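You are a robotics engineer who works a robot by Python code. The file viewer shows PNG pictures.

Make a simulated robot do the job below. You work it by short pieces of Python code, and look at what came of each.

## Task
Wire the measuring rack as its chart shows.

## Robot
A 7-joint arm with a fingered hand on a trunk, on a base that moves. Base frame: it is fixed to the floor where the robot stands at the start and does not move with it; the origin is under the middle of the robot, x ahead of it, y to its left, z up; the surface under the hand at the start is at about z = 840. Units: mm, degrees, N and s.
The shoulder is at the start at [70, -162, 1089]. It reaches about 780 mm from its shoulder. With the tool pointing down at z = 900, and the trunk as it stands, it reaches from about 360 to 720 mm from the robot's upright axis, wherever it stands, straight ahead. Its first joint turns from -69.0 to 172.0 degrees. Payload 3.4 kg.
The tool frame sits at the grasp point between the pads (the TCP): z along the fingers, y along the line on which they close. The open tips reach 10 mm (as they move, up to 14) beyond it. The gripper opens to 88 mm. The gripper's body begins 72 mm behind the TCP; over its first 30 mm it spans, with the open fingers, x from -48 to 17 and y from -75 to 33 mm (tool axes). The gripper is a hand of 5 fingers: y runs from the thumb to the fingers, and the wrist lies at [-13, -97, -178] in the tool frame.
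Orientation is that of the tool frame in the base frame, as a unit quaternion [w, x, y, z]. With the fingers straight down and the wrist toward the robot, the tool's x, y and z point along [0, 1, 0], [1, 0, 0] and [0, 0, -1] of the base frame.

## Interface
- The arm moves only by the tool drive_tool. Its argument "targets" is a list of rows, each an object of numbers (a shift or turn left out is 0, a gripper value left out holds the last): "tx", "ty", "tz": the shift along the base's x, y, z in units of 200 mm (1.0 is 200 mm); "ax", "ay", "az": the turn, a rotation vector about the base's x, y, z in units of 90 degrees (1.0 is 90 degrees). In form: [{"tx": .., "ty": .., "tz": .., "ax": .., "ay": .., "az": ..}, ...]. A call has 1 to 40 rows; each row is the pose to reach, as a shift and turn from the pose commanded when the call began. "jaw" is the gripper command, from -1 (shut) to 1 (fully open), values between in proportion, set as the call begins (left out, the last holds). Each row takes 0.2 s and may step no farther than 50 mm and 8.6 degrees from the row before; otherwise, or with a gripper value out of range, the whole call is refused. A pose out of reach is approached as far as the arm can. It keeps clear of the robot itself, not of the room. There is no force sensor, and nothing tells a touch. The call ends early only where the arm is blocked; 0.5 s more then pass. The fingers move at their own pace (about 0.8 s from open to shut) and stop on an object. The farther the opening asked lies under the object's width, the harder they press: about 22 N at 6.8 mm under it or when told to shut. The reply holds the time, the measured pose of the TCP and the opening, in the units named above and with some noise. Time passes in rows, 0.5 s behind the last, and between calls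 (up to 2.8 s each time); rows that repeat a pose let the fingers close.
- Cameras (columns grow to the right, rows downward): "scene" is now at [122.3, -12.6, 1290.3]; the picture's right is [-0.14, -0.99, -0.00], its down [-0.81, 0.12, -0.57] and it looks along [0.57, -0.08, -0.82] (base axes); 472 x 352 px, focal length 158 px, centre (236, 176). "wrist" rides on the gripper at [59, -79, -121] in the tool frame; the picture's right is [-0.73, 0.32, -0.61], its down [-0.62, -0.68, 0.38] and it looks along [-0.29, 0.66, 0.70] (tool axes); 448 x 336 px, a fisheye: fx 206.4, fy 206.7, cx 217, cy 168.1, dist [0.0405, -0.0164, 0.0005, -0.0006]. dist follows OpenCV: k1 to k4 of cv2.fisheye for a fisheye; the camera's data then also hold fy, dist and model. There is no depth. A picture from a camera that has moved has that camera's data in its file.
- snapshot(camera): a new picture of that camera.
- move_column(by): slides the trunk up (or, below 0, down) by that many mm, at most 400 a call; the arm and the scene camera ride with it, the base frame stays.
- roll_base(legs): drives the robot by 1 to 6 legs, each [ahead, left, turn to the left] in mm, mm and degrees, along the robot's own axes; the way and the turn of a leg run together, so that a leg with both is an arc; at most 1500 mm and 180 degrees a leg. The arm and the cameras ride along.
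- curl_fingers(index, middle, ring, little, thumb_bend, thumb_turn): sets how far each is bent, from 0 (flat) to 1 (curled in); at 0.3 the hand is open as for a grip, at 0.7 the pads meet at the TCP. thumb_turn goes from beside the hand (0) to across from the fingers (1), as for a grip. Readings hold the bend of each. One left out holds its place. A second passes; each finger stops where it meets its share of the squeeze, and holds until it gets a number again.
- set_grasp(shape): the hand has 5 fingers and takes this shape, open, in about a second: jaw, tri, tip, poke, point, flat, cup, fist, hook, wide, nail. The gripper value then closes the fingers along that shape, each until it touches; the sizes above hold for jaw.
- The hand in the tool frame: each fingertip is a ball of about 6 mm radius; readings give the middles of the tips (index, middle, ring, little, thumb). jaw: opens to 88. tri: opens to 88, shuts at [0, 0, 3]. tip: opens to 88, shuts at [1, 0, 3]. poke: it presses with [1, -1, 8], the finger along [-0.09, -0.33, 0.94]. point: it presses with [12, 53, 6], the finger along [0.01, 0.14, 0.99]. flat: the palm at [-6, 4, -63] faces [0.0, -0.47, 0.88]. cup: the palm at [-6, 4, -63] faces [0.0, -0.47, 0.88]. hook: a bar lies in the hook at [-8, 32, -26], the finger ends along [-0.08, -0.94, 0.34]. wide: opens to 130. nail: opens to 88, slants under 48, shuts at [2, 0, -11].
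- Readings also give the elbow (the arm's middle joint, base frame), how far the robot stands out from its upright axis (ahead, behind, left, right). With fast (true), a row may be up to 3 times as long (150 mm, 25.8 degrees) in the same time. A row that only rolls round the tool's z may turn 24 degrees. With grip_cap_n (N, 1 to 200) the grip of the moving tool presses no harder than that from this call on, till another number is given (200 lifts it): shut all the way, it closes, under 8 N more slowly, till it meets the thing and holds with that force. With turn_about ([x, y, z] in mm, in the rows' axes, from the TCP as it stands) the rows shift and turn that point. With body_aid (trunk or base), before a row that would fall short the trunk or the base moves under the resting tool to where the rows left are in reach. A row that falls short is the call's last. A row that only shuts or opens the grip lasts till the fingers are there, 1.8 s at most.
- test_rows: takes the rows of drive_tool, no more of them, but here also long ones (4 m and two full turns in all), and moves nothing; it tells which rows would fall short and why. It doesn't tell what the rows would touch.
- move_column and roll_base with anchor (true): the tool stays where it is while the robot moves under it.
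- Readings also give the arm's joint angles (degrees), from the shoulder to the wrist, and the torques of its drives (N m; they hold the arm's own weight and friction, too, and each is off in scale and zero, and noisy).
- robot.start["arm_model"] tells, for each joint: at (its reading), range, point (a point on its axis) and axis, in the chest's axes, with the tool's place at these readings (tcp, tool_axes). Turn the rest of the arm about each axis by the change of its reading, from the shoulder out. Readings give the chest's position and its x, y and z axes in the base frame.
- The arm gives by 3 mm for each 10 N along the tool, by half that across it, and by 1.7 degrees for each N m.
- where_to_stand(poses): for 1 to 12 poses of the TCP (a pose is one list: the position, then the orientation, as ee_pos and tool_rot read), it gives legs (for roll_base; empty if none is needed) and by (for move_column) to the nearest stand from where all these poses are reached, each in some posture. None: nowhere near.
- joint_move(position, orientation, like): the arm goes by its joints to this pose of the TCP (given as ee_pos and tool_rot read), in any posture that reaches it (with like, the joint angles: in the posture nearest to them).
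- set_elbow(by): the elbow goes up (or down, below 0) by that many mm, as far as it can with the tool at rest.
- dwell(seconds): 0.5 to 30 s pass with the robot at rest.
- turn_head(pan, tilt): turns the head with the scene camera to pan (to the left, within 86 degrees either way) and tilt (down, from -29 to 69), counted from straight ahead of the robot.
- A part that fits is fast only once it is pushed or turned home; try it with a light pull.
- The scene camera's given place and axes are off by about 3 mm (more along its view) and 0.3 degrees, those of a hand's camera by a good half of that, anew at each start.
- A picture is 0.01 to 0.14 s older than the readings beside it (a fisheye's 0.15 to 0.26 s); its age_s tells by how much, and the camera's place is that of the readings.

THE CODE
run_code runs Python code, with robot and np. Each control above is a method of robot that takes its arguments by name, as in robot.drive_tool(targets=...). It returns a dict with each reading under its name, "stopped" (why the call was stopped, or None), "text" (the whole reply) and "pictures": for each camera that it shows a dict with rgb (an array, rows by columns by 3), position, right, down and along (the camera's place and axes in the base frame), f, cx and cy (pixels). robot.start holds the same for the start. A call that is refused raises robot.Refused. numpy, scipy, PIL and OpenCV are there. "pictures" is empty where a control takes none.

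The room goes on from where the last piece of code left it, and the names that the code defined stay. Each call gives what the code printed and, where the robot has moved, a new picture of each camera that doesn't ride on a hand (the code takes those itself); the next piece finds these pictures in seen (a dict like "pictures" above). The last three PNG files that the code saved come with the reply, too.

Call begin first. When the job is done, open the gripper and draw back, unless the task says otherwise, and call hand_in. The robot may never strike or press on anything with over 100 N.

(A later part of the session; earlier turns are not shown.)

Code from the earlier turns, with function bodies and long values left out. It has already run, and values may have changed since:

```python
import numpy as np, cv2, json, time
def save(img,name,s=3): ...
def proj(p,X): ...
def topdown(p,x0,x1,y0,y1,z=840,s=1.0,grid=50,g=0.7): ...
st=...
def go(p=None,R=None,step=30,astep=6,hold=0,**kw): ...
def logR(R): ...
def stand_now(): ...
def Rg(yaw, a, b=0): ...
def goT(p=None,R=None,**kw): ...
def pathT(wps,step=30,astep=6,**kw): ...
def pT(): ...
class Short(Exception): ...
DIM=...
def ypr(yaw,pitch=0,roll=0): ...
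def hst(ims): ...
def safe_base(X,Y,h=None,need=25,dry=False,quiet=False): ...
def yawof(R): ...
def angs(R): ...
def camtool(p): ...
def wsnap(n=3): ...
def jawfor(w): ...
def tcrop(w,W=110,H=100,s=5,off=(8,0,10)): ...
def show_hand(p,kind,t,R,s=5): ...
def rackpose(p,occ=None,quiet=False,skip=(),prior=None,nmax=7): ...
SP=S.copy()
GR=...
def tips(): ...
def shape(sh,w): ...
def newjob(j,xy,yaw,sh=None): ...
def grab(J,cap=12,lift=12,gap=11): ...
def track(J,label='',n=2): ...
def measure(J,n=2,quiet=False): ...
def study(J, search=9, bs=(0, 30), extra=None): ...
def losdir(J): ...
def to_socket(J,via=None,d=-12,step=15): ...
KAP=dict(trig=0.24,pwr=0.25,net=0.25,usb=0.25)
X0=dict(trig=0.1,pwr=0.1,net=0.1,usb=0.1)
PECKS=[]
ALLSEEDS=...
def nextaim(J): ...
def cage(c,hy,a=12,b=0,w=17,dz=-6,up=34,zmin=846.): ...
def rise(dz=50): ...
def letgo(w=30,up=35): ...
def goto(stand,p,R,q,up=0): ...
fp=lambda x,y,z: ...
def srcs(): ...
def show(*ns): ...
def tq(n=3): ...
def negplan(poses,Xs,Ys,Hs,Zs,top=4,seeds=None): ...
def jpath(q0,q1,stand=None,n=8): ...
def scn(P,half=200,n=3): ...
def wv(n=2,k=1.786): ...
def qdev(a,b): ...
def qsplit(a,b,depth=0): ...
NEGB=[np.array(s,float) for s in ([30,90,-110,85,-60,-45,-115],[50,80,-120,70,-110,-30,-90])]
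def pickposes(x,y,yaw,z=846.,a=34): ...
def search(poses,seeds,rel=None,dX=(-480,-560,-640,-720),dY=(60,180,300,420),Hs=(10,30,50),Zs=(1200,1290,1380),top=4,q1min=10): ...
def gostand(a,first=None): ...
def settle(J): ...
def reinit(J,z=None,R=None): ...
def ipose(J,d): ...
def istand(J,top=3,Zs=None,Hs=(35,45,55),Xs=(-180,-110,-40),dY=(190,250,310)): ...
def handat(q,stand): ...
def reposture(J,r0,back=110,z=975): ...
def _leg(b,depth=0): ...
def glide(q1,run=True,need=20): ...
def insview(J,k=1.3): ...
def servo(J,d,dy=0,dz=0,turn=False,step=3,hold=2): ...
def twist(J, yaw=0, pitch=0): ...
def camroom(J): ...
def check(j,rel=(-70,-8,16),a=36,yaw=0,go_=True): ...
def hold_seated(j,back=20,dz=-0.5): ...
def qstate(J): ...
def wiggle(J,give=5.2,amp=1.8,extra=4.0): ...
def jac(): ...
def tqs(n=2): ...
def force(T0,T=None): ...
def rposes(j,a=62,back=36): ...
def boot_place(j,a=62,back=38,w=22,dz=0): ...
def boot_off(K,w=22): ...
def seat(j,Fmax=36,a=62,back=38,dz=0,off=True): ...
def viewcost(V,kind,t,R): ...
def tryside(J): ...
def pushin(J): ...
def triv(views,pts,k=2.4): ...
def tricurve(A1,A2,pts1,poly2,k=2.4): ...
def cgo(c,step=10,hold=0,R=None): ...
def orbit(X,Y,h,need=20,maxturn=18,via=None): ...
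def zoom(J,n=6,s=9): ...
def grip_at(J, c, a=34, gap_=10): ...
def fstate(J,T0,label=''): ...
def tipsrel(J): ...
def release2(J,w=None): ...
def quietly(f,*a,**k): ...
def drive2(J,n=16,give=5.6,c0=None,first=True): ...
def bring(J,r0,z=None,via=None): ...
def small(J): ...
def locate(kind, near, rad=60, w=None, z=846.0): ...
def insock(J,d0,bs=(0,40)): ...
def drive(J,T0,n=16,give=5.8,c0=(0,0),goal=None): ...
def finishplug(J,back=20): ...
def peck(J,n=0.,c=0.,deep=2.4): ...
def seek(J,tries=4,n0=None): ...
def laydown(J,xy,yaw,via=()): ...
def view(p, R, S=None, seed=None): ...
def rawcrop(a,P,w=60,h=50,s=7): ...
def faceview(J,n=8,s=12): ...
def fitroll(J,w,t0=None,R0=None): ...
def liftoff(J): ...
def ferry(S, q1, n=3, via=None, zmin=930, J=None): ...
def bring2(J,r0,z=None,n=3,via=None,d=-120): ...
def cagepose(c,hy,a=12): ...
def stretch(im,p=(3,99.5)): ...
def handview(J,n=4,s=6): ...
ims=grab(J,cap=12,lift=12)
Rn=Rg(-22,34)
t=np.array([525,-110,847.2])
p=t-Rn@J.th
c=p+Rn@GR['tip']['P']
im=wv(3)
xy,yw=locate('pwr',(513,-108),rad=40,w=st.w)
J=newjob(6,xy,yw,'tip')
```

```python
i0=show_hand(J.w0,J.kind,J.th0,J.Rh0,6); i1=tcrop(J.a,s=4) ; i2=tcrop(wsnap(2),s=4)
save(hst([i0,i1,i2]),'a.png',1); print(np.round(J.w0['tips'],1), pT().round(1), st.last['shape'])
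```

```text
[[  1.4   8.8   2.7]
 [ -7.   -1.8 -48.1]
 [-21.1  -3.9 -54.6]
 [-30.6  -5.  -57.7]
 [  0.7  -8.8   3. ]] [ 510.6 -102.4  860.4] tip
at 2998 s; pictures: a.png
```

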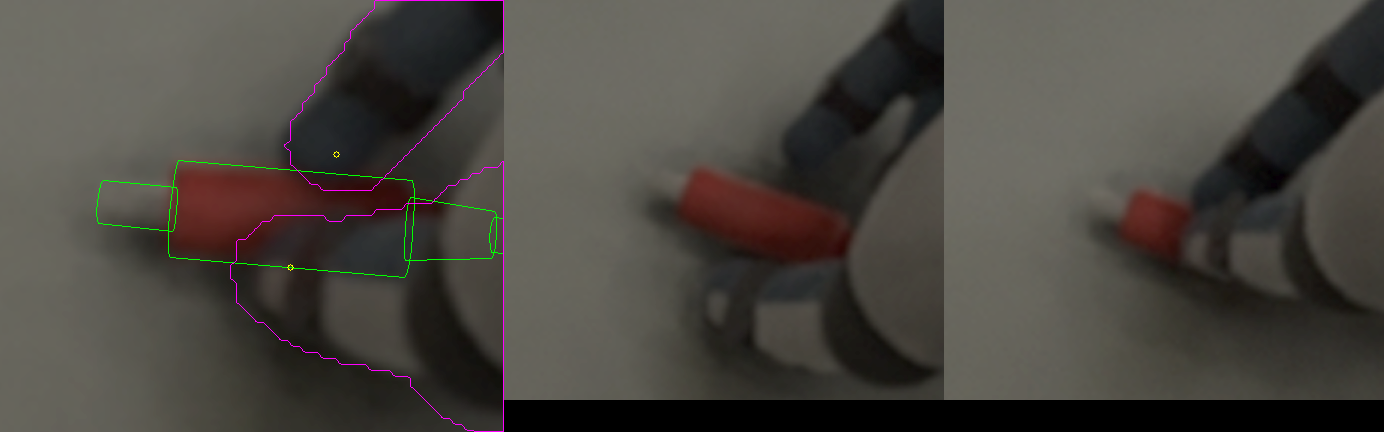

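```python
for nm,w in (('above',J.a),('shut',J.w0)):
    a=rackpose(w,quiet=True) if nm=='shut' else w
    tt,Rt=camtool(a)
    print(nm,'cmd',w['cp'].round(1),'meas',w['tp'].round(1),'cam',tt.round(1),'tips z',[(tt+Rt@w['tips'][k])[2].round(1) for k in (0,4)],[(w['tp']+w['tR']@w['tips'][k])[2].round(1) for k in (0,4)], np.degrees(logR(w['tR']@w['cR'].T)).round(2))
show('cpose'); show('Rg'); show('jawfor')
```

```text
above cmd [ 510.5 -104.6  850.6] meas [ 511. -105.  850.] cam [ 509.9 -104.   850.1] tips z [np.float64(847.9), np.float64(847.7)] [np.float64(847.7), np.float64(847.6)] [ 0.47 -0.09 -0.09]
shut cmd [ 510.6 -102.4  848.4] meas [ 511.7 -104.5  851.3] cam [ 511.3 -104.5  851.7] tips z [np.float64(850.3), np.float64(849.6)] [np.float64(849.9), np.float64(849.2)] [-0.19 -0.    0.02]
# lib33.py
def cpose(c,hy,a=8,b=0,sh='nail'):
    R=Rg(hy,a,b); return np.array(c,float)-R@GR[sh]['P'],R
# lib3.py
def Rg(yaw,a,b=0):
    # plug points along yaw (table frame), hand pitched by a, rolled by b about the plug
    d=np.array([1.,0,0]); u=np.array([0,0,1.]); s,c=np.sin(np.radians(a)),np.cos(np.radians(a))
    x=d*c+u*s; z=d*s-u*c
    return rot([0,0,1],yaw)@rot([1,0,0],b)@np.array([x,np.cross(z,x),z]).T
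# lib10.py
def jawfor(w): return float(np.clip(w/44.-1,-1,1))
at 2998 s; pictures: none, as the robot has not moved
```

```python
go(hold=3,jaw=jawfor(24),quiet=True,free=False); goT(pT()+ypr(-40)@[-26,-6,30],step=10,hold=2,quiet=True,free=False)
wv(3); xy,yw=locate('pwr',(513,-105),rad=40,w=st.w); print(xy,yw)
J=newjob(6,xy,yw,'tip'); J.hy=None
im2=study(J,8); settle(J); print(J.t.round(1),angs(J.R).round(1),st.q.round(),J.off)
J.back=17; J.zc=844.9
ims=grab(J,cap=4,lift=12); print(J.w0['cp'].round(1),J.w0['tp'].round(1))
go(hold=2,jaw=-1,grip_cap_n=9,quiet=True,free=False); ims.append(track(J,'9N'))
save(hst(ims),'a.png',1)
```

```text
[ 524.02 -119.43] -47.318400068282344
views [ 523.2 -118.5  844. ] [-44.9   0.7   0. ] pinch z 843.7
fit pwr [ 523.7 -117.5  846.2] [-45.   0.   0.] rms 5.0
[ 523.7 -117.5  846.2] [-45.   0.   0.] [ -7. 113. -83.  82. -86.  41.   6.] [ 0.05 -0.56 -0.19]
off [ 0.5 -0.4 -0.1] shut ix [0.8, 8.8, 3.6] th [1.0, -9.8, 2.6] d 18.6 w 3.8
fit pwr [ 522.5 -117.2  846.2] [-46.   0.   0.] rms 5.7
pinch in plug [-16.9  -0.3   0.8] in-hand a 34.1
lift trk [-0.3 -0.6 -2.2] dp [-0.1 -0.3 -1.5  1.6 -0.4] rms 6 ix [0.6, 10.4, 3.9] th [1.0, -9.8, 2.6] d 20.2 w 1.7
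[ 508.  -103.9  847.2] [ 509.5 -102.4  850.3]
9N trk [-0.2 -0.4 -1.9] dp [-0.  -0.4 -1.3  1.3 -0.6] rms 7 ix [0.4, 10.5, 3.8] th [1.0, -9.8, 2.6] d 20.3 w 2.0
at 3012 s; pictures: scene, a.png
```

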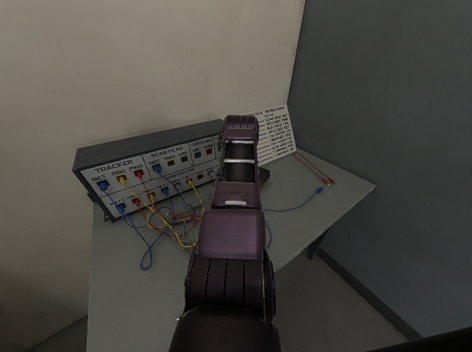

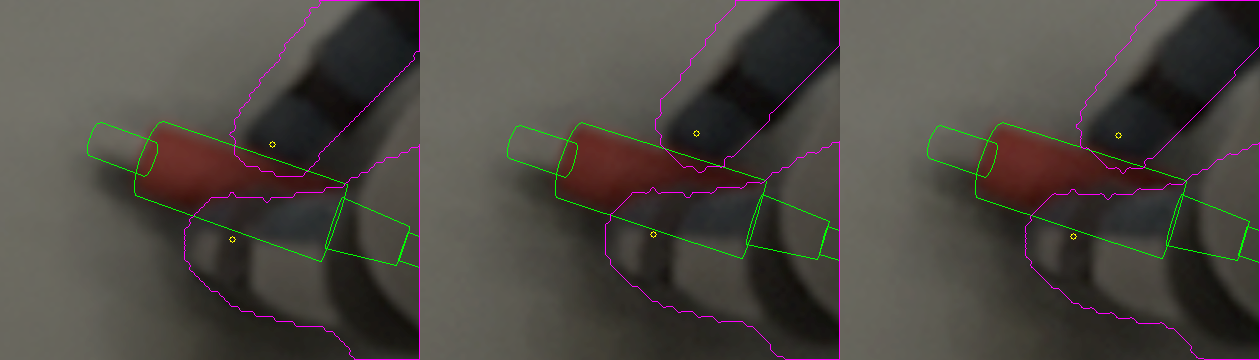

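```python
goT(pT()+[-25,15,45],Rg(-35,34),step=7,astep=2.5,quiet=True,free=False); track(J,'up')
goT(pT()+[-10,70,35],Rg(-15,34),step=9,astep=2.5,quiet=True,free=False); i1=track(J,'up2'); print(pT().round(),st.q.round())
r=istand(J,Xs=(-150,-110),dY=(280,310),Hs=(48,55),Zs=(1170,1200),top=2)
save(i1,'a.png',1); save(scn((450,100,840),300),'b.png',1)
```

```text
up trk [ 0.6 -1.9 14.2] dp [ 0.9  0.8 -1.9 -8.4  5.5] rms 10 ix [1.3, 8.6, 3.8] th [2.0, -9.9, 4.7] d 18.5 w 0.1
up2 trk [ 0.4 -1.9 12.9] dp [ 0.7  0.9 -1.9 -7.7  4.9] rms 10 ix [1.3, 8.6, 3.8] th [2.0, -9.9, 4.7] d 18.5 w 0.1
[473. -19. 939.] [   2.  133.  -91.  116. -140.   35.   32.]
28.5 3 (-110, 453, 55, 1200) [  37  119  -91  104 -135   52   -8] [  26   99  -79   68 -121   44  -27]
28.4 3 (-150, 453, 55, 1170) [  38  117  -84   95 -126   53  -22] [  30   94  -71   54 -116   48  -45]
at 3017 s; pictures: scene, a.png, b.png
```

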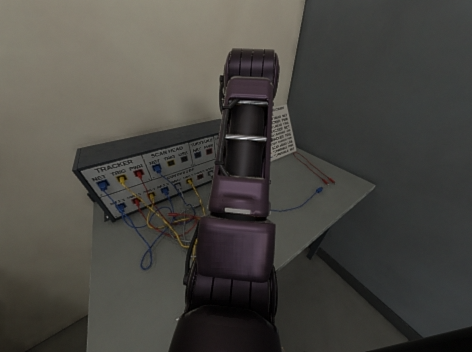

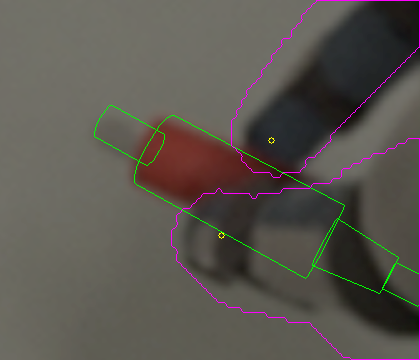

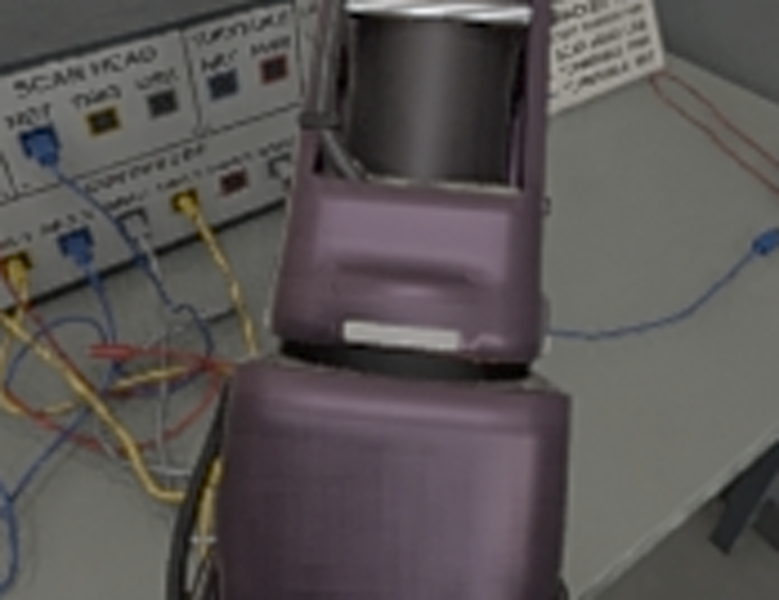

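```python
bring2(J,r[0],z=935,n=2)
save(show_hand(wsnap(2),J.kind,J.th,J.Rh),'a.png',1); save(wv(2),'b.png',1)
```

```text
leg 1 [480.  76. 944.] trk [-0.2 -1.3  5.4] dp [ 0.1  0.2 -2.  -2.5  3.4] rms 6 ix [1.3, 8.6, 3.8] th [1.6, -8.6, 2.5] d 17.3 w 1.0
leg 2 [493. 170. 949.] trk [-0.2 -1.3  5.4] dp [ 0.1  0.2 -2.  -2.5  3.4] rms 5 ix [1.3, 8.6, 3.8] th [1.6, -8.6, 2.5] d 17.3 w 1.0
[  35.  122.  -93.  111. -140.   52.   -1.] [493. 170. 949.]
at 3025 s; pictures: scene, a.png, b.png
```

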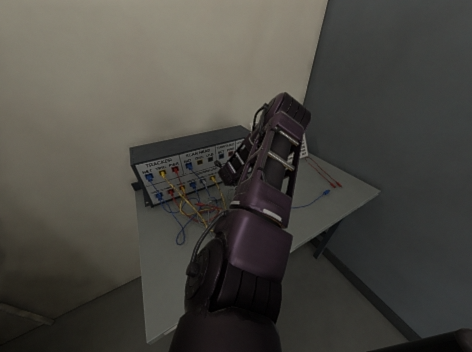

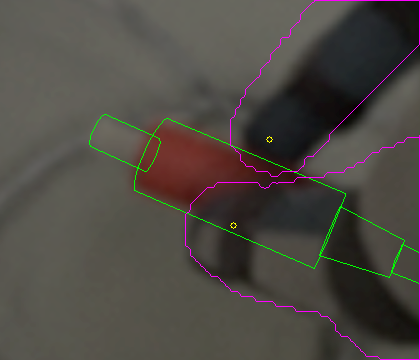

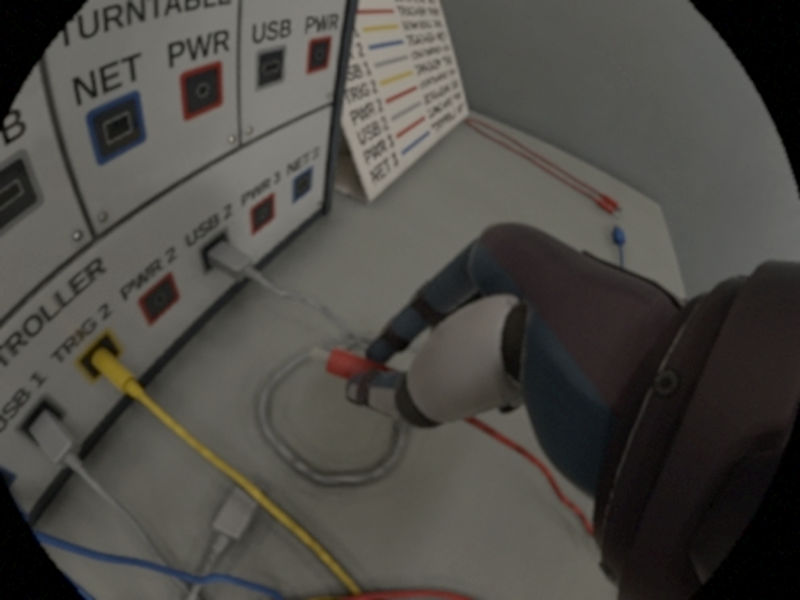

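```python
to_socket(J,d=-14,step=10); servo(J,-7,turn=True); measure(J)
ims=[handview(J,s=4)]
try: ok=seek(J,3,n0=0.2); print(ok,J.rel.round(1))
except Short as e: print(e)
ims.append(handview(J,s=4)); save(hst(ims),'a.png',1.5)
```

```text
tip [-14.6  -0.1  -0.8] ang [ 0. -1.  3.] trk [ 0.1 -1.4  4.5] dp [ 0.4  0.3 -2.1 -2.1  3. ] off [-0.5 -0.8 -0.8] n 6
  tip [-6.9 -0.3 -0.5] ang [-0.  0.  3.] trk [ 0.3 -1.7  5.7] dp [ 0.6  0.4 -2.4 -2.7  3.5] off [-0.4 -1.  -1.2] n 6
plug lost? ix [0.8, 3.8, 3.6] th [1.0, -4.8, 2.3] d 8.7 w 0.2
at 3032 s; pictures: scene, a.png
```

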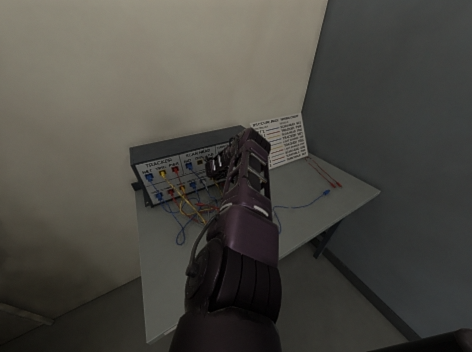

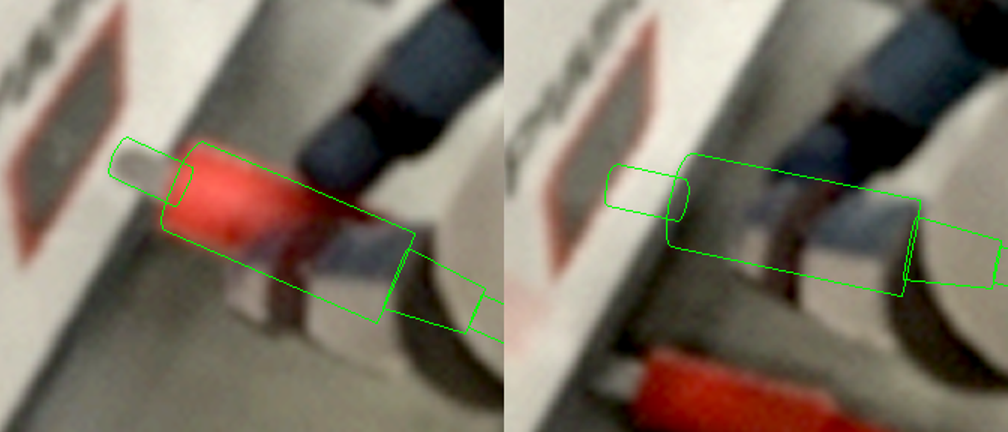

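```python
go(hold=2,jaw=jawfor(24),quiet=True,free=False); goT(pT()+[-70,-10,40],step=15,hold=2,quiet=True)
im=wv(3); save(im,'b.png',1); save(topdown(st.w,440,660,60,300,846,3,20),'a.png',1)
for L in J.log[-5:]: print(L[6].round(1),L[7].round(1))
```

```text
[-6.9 -0.3 -0.5] [ 0.6  0.4 -2.4 -2.7  3.5]
[-4.5 -0.3  0.8] [ 0.3  0.4 -2.5 -3.1  3.9]
[-3.4 -0.2 -0.1] [ 0.3  0.5 -2.6 -3.3  4. ]
[-1.7  0.  -0.5] [ 0.2  0.5 -2.7 -3.1  3.8]
[-3.1  3.5 -1.5] [-2.5  0.1 -0.3  6.  -4.2]
at 3035 s; pictures: scene, b.png, a.png
```

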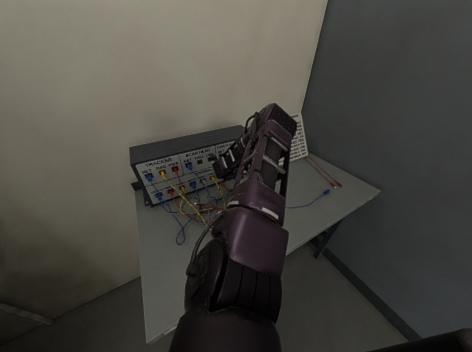

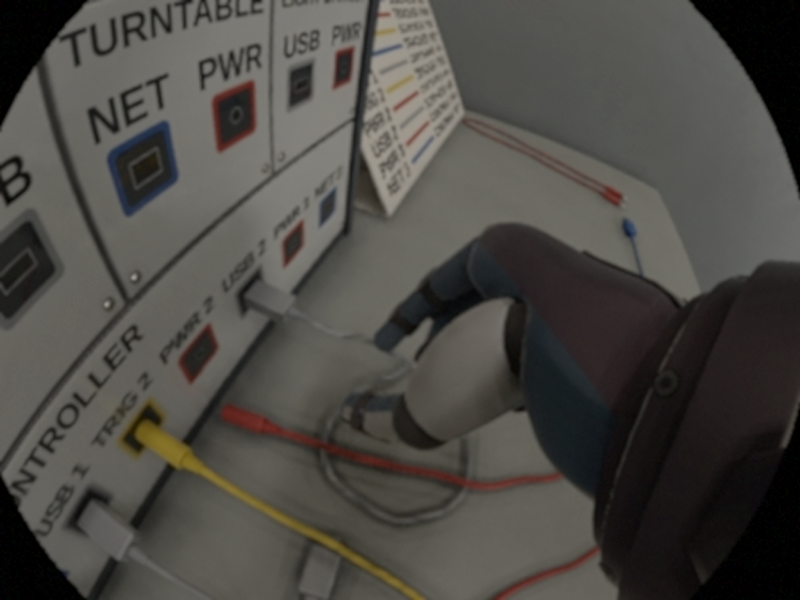

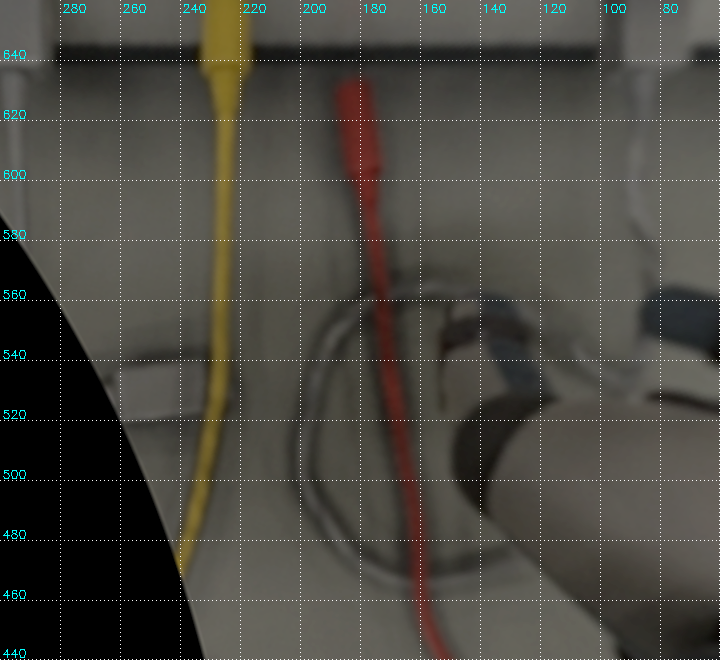

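```python
shape('nail',15)
p,R=cagepose((520,167,895),5,26); goT(p,R,step=15,hold=3,quiet=True); w1=rackpose(wsnap(3),quiet=True)
goT(p+[0,-40,0],Rg(5,26,25),step=15,hold=3,quiet=True); w2=rackpose(wsnap(3),quiet=True)
save(hst([topdown(w,470,600,120,220,848,5,10) for w in (w1,w2)]),'a.png',1); print(w1['position'].round(),w2['position'].round())
```

```text
[ 515.  247. 1019.] [ 521.  142. 1038.]
at 3043 s; pictures: scene, a.png
```

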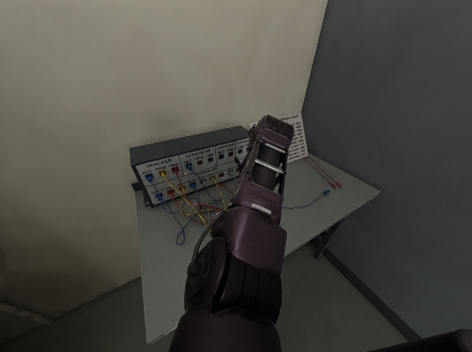

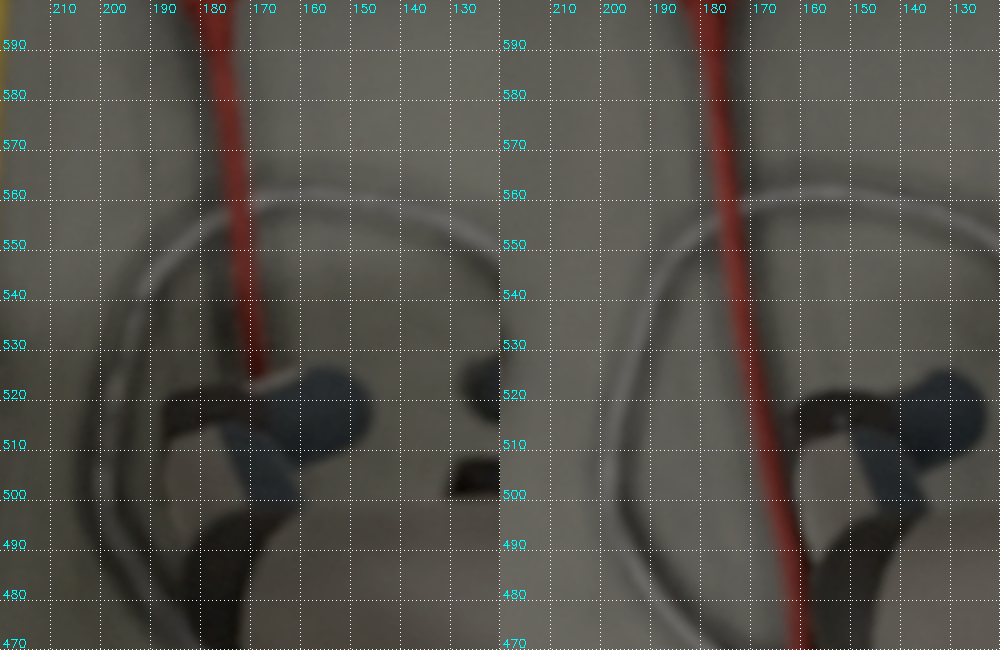

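```python
ims=cage((535,171.2,851),7,a=24,w=15,dz=-5)
goT(pT()+[-25,-5,45],step=8,quiet=True,free=False,hold=1); goT(pT()+[-30,-10,60],step=10,quiet=True,free=False,hold=2); print(tips())
save(hst(ims),'b.png',1); save(wv(2),'a.png',1)
```

```text
ix [4.6, 2.9, -10.9] th [2.4, -7.8, -11.6] d 10.9 w 0.0 [-1.8  0.9  0.1]
ix [3.0, 3.1, -11.5] th [2.4, -7.8, -11.6] d 10.9 w 0.0
at 3055 s; pictures: scene, b.png, a.png
```

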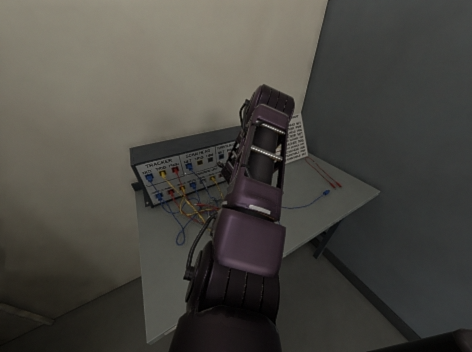

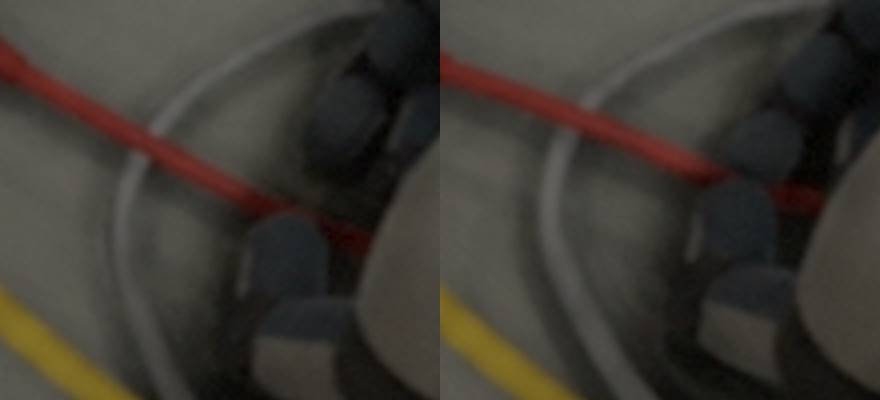

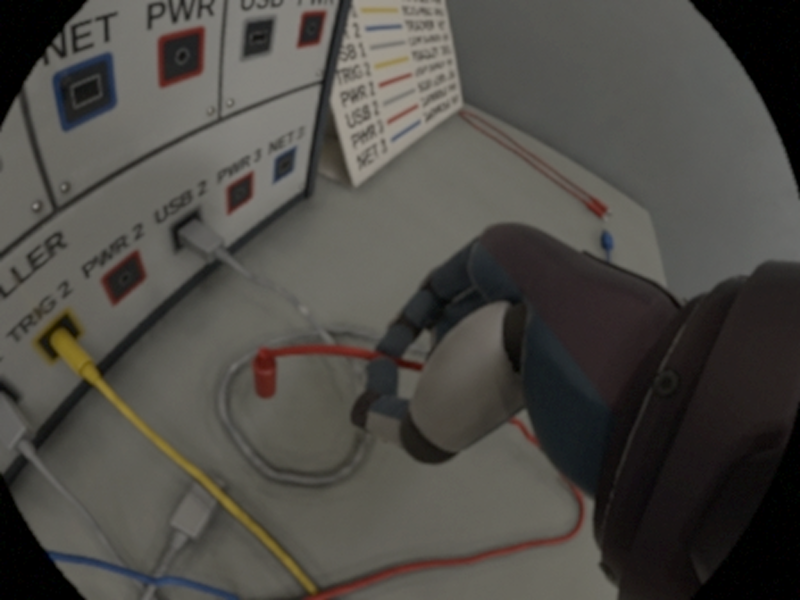

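```python
s=stand_now(); quietly(safe_base,s[0]-10,s[1]-150,s[2]-3); print(pT().round(),stand_now().round())
im=wv(3); save(im,'a.png',1); save(topdown(st.w,300,650,-150,220,843,2,50),'b.png',1)
```

```text
[460. -27. 940.] [-115.  295.   52. 1200.]
at 3057 s; pictures: scene, a.png, b.png
```

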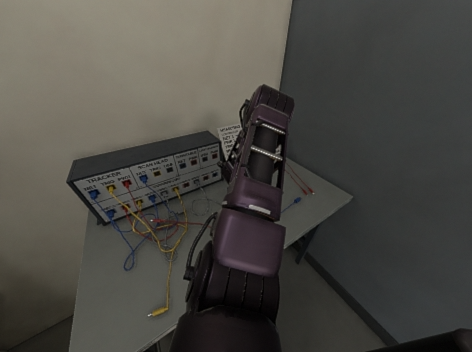

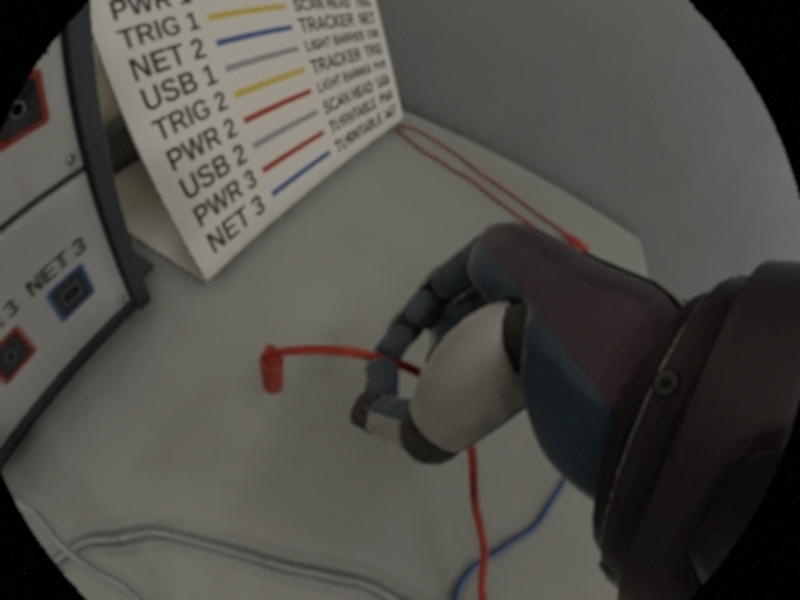

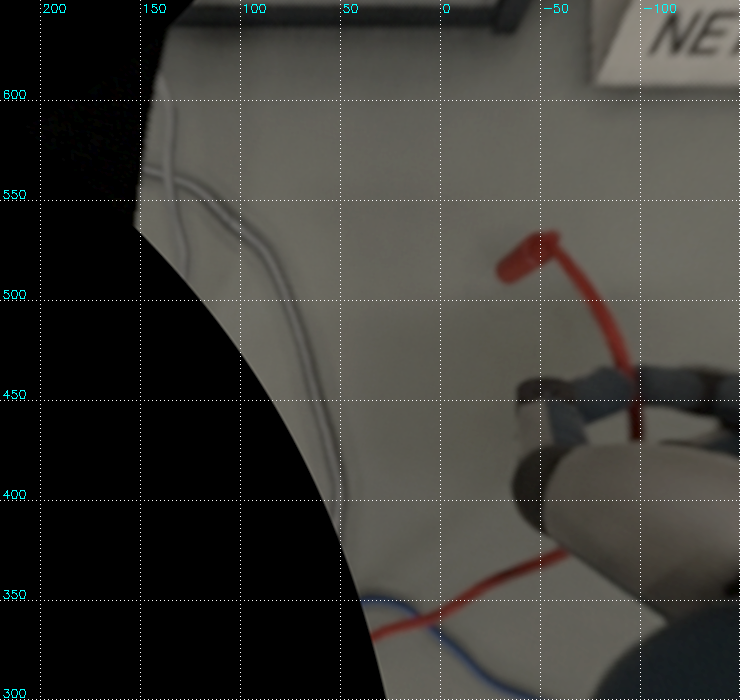

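```python
hy=0
pathT([cagepose((515,-25,930),hy,24),cagepose((518,-25,898),hy,24),cagepose((505,-25,880),hy,24),cagepose((485,-25,862),hy,24),cagepose((465,-25,850),hy,24)],step=8,astep=4,quiet=True,hold=2,free=False); i0=wv(1,1.1)
letgo(20,40); i1=wv(3,1.1); save(hst([i0,i1]),'a.png',1); print(locate('pwr',(545,-15),rad=60,w=st.w))
```

```text
(array([553.88,  -2.9 ]), 50.88555887865952)
at 3066 s; pictures: scene, a.png
```

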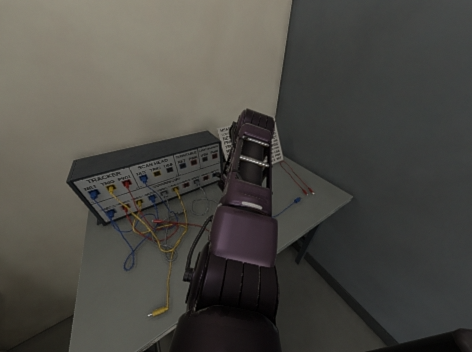

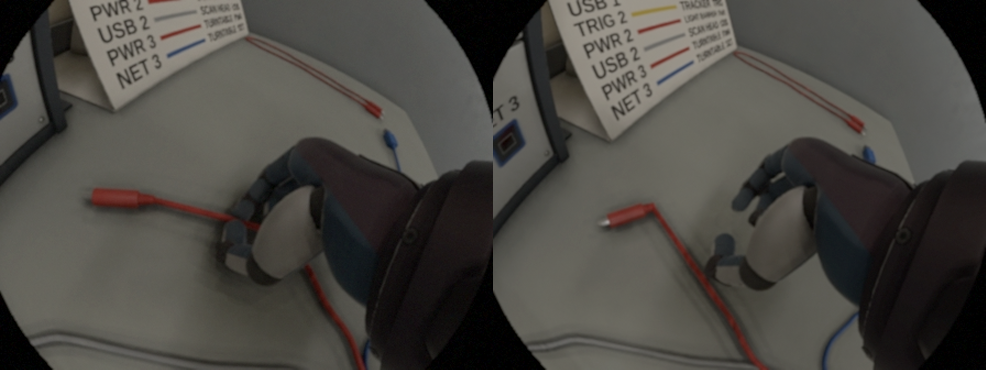

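```python
xy,yw=(553.9,-2.9),51
r=search(pickposes(xy[0],xy[1],yw),[ALLSEEDS[0],NEGB[0]],dX=(-560,-620,-690),dY=(-250,-160,-70,20,110,200),Hs=(55,70,85,95),Zs=(1200,1290),top=8)
```

```text
26.3 42 (-81, -102, 95, 1290) [  -5   92 -112   83  -64  -39  -47] [ -11  101  -92  103   -4  -50 -115]
27.7 42 (-151, -12, 85, 1290) [ -12   85 -106   56  -90  -39  -21] [ -12   99  -91   86  -17  -38 -111]
24.4 42 (-81, -12, 85, 1290) [  -5   92 -112   81  -71  -40  -50] [ -11  101  -93  104  -14  -53 -115]
25.0 42 (-151, -102, 95, 1290) [ -14   85 -107   58  -84  -37  -17] [ -12   98  -92   85   -7  -35 -111]
28.6 42 (-151, -12, 85, 1200) [  -4  102 -113   72  -95  -40  -22] [ -15  114  -93   98  -25  -37 -100]
28.5 42 (-151, -12, 85, 1200) [  -3  102 -114   72  -96  -40  -22] [ -15  114  -93   98  -24  -37 -101]
24.1 42 (-81, 167, 70, 1200) [  -5  100 -120   73  -93  -53  -38] [ -13  112 -104  103  -44  -53  -96]
26.4 42 (-151, 77, 70, 1200) [ -14  103  -90   68 -112  -35  -20] [ -16  116  -81   97  -28  -34 -111]
at 3066 s; pictures: none, as the robot has not moved
```

```python
r=search(pickposes(xy[0],xy[1],36),[ALLSEEDS[0]],dX=(-690,-750,-810),dY=(-160,-70,20,110),Hs=(65,78,90),Zs=(1170,1230),top=0)
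r=[a for a in r if a[3][-1][5]>0]
for a in r[:3]: print(a[0],a[1],a[2],a[3][1].astype(int),a[3][-1].astype(int))
gostand(r[0])
J=newjob(6,xy,yw,'nail'); J.hy=36; shape('nail',24)
im2=study(J,8); print(J.t.round(1),angs(J.R).round(1),st.q.round(),J.off)
save(im2,'a.png',1.3)
```

```text
20.8 42 (-218, -187, 78, 1230) [ 40  90 -88  62 -87  29 -51] [  48   86  -82   71 -138   60  -23]
19.8 42 (-278, -97, 65, 1170) [ 57  80 -79  42 -84  46 -81] [  69   80  -87   61 -136   58  -46]
17.8 42 (-218, -97, 78, 1170) [ 45 106 -96  71 -73  26 -66] [  22  106  -69   85 -131   49  -17]
stand [-212. -192.   78. 1230.] tcp [528. -39. 953.] q [ 48. 100. -82.  71. -92.  41. -51.]
views [550.4  -2.  846.4] [50.5 -1.6  0. ] pinch z 847.0
[550.4  -2.  846.4] [50.5 -1.6  0. ] [  42.   84.  -87.   73. -142.   57.   -9.] [-0.69  2.48 -1.63]
at 3081 s; pictures: scene, a.png
```

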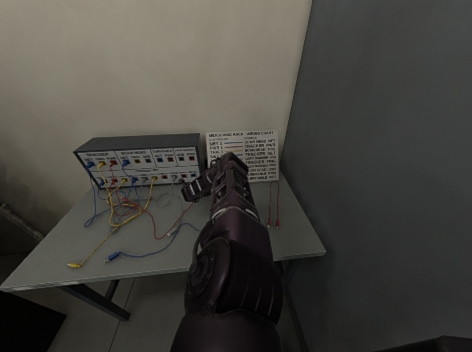

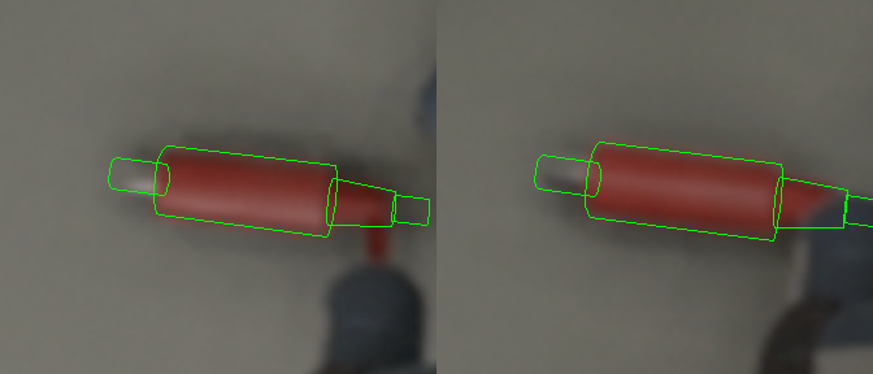

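```python
settle(J); J.back=17; J.zc=845.6; J.hy=42
ims=grab(J,cap=8,lift=12); print(J.w0['cp'].round(1),J.w0['tp'].round(1))
go(hold=2,jaw=-1,grip_cap_n=200,quiet=True,free=False); ims.append(track(J,'full'))
goT(pT()+[0,0,30],step=8,quiet=True,free=False,hold=2); ims.append(track(J,'up'))
save(hst(ims),'a.png',0.9)
```

```text
fit pwr [550.8  -2.  846.2] [51.1  0.   0. ] rms 4.8
off [-0.8  2.7 -1.7] shut ix [2.6, 5.5, -10.5] th [1.5, -14.6, -12.7] d 20.2 w 5.6
fit pwr [554.7  -3.9 846.2] [41.3  0.   0. ] rms 9.4
pinch in plug [-19.2   1.4   0.6] in-hand a 34.0
lift trk [ 0.1 -0.2 -3.7] dp [-0.   0.7  0.7  2.4 -1.2] rms 12 ix [3.1, 6.0, -9.1] th [1.5, -14.5, -10.7] d 20.6 w 4.2
[546.3 -17.8 836.7] [546.8 -16.1 837. ]
full trk [-0.2 -0.2 -3.8] dp [-0.4  1.1  1.4  2.  -1.8] rms 11 ix [3.7, 4.7, -10.9] th [2.2, -14.5, -11.8] d 19.3 w 3.8
up trk [-0.1 -0.3 -7.1] dp [-0.1  0.6  0.3  4.9 -1.7] rms 9 ix [3.7, 4.7, -10.9] th [1.0, -12.7, -12.6] d 17.7 w 3.7
at 3089 s; pictures: scene, a.png
```

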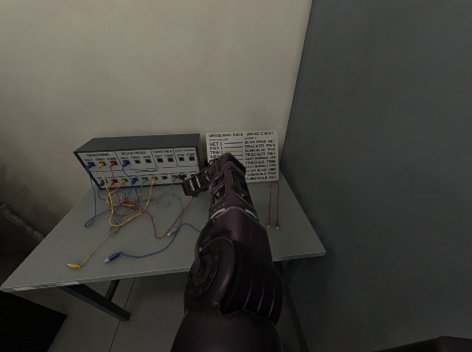

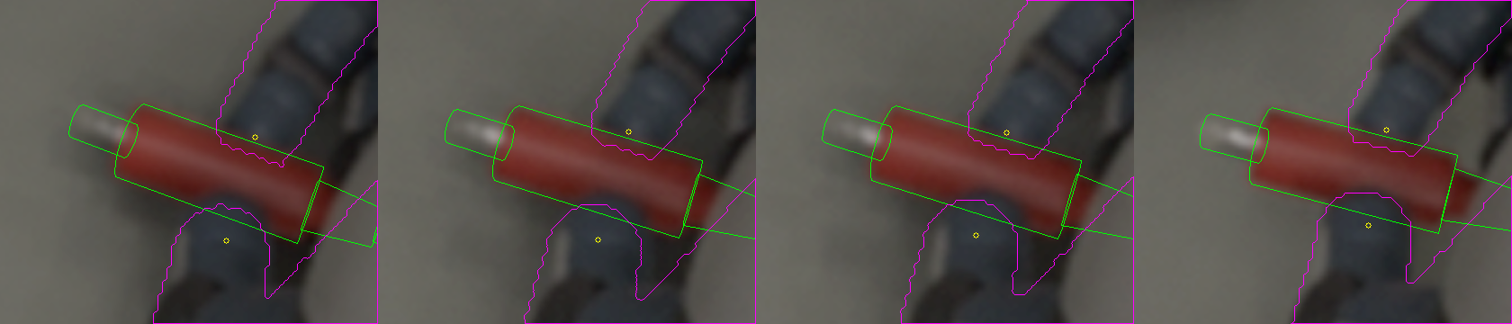

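```python
go(hold=1,jaw=-1,grip_cap_n=10,quiet=True,free=False)
goT(pT()+[-40,0,40],step=8,quiet=True,free=False); track(J,'back')
r=istand(J,Xs=(-150,-110),dY=(280,310),Hs=(48,55),Zs=(1170,1200),top=2)
bring2(J,r[0],z=940,n=2)
save(show_hand(wsnap(2),J.kind,J.th,J.Rh),'a.png',1); save(wv(2),'b.png',1)
```

```text
back trk [ 0.5 -0.2 -3.6] dp [ 0.4  0.8  0.9  2.4 -0.9] rms 11 ix [3.7, 5.2, -9.2] th [2.0, -14.1, -10.9] d 19.4 w 3.4
28.2 -1 (-110, 483, 55, 1200) [  34  117  -93  100 -136   52    3] [  25   94  -82   60 -122   43  -16]
25.8 -1 (-110, 483, 55, 1170) [  35  121  -90  102 -132   53   -2] [  24   98  -79   64 -121   45  -18]
leg 1 [504.  69. 943.] trk [-0.2 -0.8 -0.9] dp [-0.2  0.8  0.   1.4  1.1] rms 12 ix [2.9, 6.0, -8.7] th [2.1, -14.3, -12.6] d 20.7 w 4.0
leg 2 [494. 167. 951.] trk [ 1.1 -0.8 -6.4] dp [1.1 1.2 0.6 5.8 0.7] rms 13 ix [5.3, 4.9, -8.6] th [1.3, -14.3, -11.3] d 19.8 w 2.8
[  33.  120.  -95.  108. -140.   53.   10.] [494. 167. 951.]
at 3103 s; pictures: scene, a.png, b.png
```

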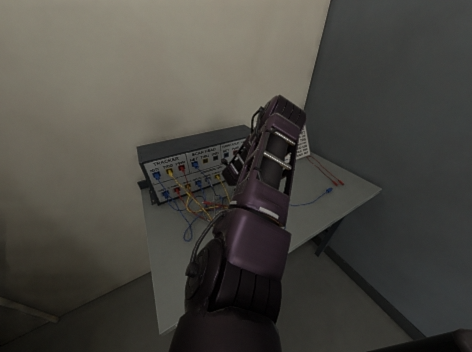

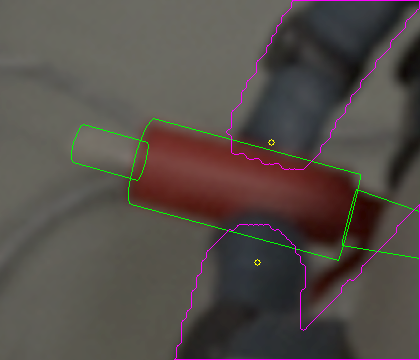

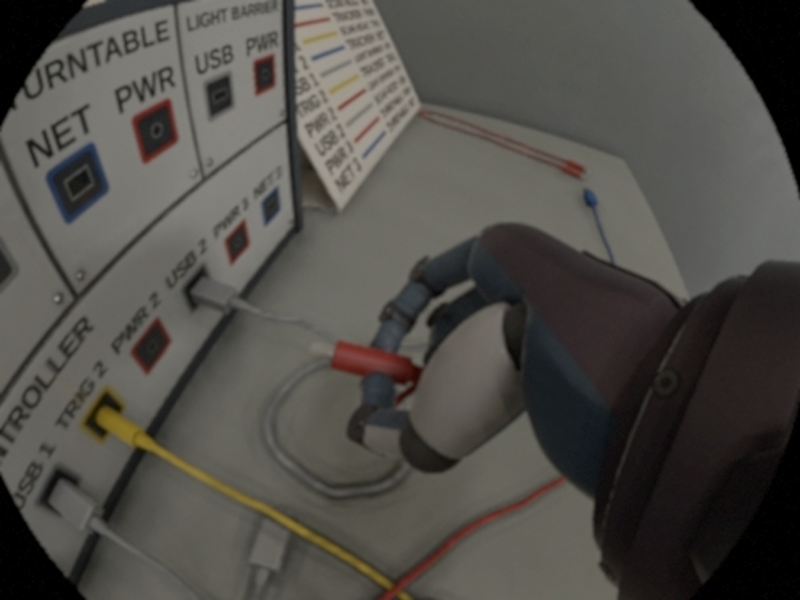

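```python
to_socket(J,d=-14,step=10); servo(J,-7,turn=True); measure(J)
ims=[handview(J,s=4)]
try: ok=seek(J,3,n0=0.6); print(ok,J.rel.round(1))
except Short as e: print(e)
ims.append(handview(J,s=4)); save(hst(ims),'a.png',1.5)
```

```text
tip [-12.9  -0.5  -1.4] ang [ 1. -1. -4.] trk [ 1.4 -0.6 -8. ] dp [ 1.3  1.1  0.8  6.7 -0.2] off [ 0.2 -1.1 -1.4] n 4
  tip [-7.2  0.3 -0.6] ang [-0. -0. -4.] trk [ 1.4 -0.6 -7.7] dp [ 1.3  1.1  0.8  6.5 -0. ] off [ 0.6 -0.  -2.2] n 5
peck 0.6 0.0 miss X [-1.2, -0.7, -0.7, -0.1, 0.4, -0.0] n,c 0.8 -0.3 ang [-2.  3. -2.] dp [-0.1  0.7  1.2  4.2  3.3]
peck -0.5 0.0 miss X [-1.3, -0.7, -0.5, -0.1, -0.1, -0.2] n,c -1.1 -0.3 ang [ 7. -1. -2.] dp [-1.9  0.7  0.9  5.3  1.4]
peck 0.2 0.2 miss X [-1.6, -0.7, -0.4, -0.3, -0.4, -0.3] n,c -1.0 -0.6 ang [3. 0. 1.] dp [-1.7  0.7  0.1  1.5  2.4]
False [-3.6 -0.8  2.6]
at 3128 s; pictures: scene, a.png
```

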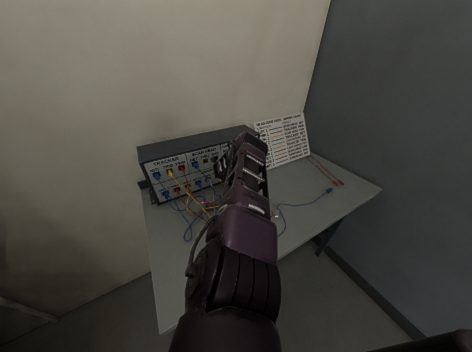

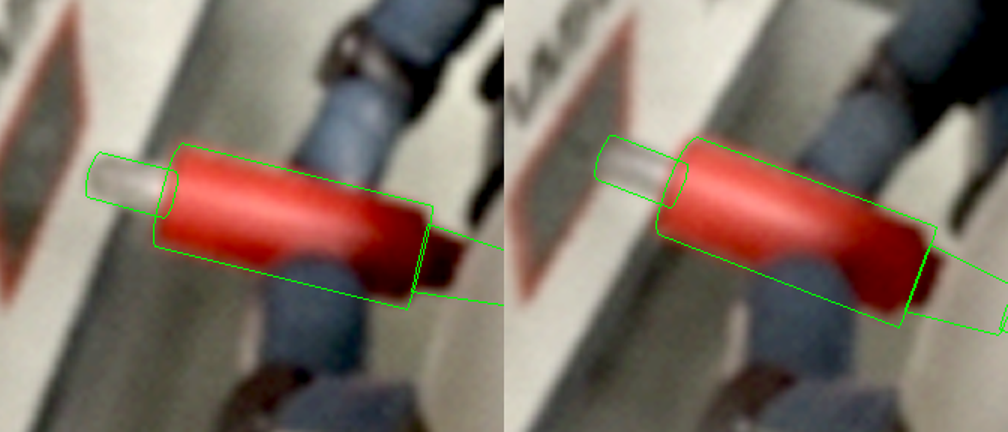

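```python
print(X0,KAP,nextaim(J),J.Xc,losdir(J),tips()); show('missed')
try: ok=peck(J,2.2,0.0); print(ok,J.rel.round(1))
except Short as e: print(e)
save(handview(J,s=5),'a.png',1.5)
```

```text
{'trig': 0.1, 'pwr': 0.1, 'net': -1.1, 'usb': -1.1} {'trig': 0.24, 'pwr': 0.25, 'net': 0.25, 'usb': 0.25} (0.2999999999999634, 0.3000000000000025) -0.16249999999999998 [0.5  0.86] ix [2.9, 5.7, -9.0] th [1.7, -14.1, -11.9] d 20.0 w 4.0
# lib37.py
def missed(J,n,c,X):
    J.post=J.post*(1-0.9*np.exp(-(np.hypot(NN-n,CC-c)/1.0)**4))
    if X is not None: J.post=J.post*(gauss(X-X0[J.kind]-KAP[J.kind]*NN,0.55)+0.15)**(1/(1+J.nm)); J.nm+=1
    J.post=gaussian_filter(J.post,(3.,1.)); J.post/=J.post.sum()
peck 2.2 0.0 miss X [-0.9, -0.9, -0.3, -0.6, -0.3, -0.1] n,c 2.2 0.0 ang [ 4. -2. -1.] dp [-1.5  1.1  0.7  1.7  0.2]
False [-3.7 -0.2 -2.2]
at 3136 s; pictures: scene, a.png
```

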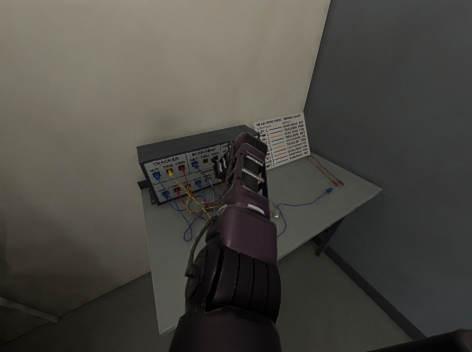

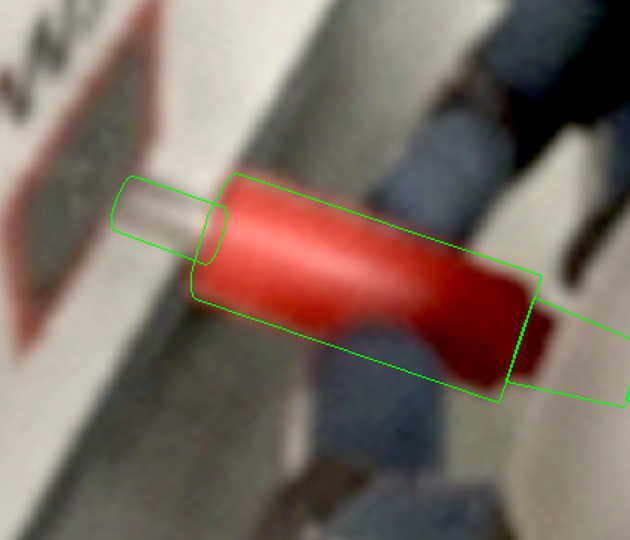

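```python
def contactview(L,j,kind,s=9):
    a=dict(L[0]); tt,Rt=camtool(a); t,R=tt+Rt@L[1],Rt@L[2]; uv=proj(a,SP[j][None])[0]; x0,y0=int(uv[0])-16,int(uv[1])-18
    im=stretch(cv2.resize(a['rgb'][y0:y0+40,x0:x0+40].astype(np.float32),None,fx=s,fy=s,interpolation=cv2.INTER_CUBIC),(1,97)).copy()
    th=np.linspace(0,2*np.pi,24); rr=DIM[kind][4]/2
    for C,Rr,col in ((SP[j],RK,(0,255,0)),(t+R@[DIM[kind][3],0,0],R,(255,255,0))):
        P=C+np.c_[0*th,rr*np.cos(th),rr*np.sin(th)]@Rr.T; u=((proj(a,P)-[x0,y0]+0.5)*s).astype(np.int32); cv2.polylines(im,[u],True,col,1)
    return im
save(hst([contactview(J.log[p[1]],6,'pwr') for p in PECKS[-4:]]),'a.png',1)
save(hst([contactview(J.log[k],6,'pwr') for k in (0,1,-1)]),'b.png',1)
```

```text
at 3136 s; pictures: a.png, b.png
```

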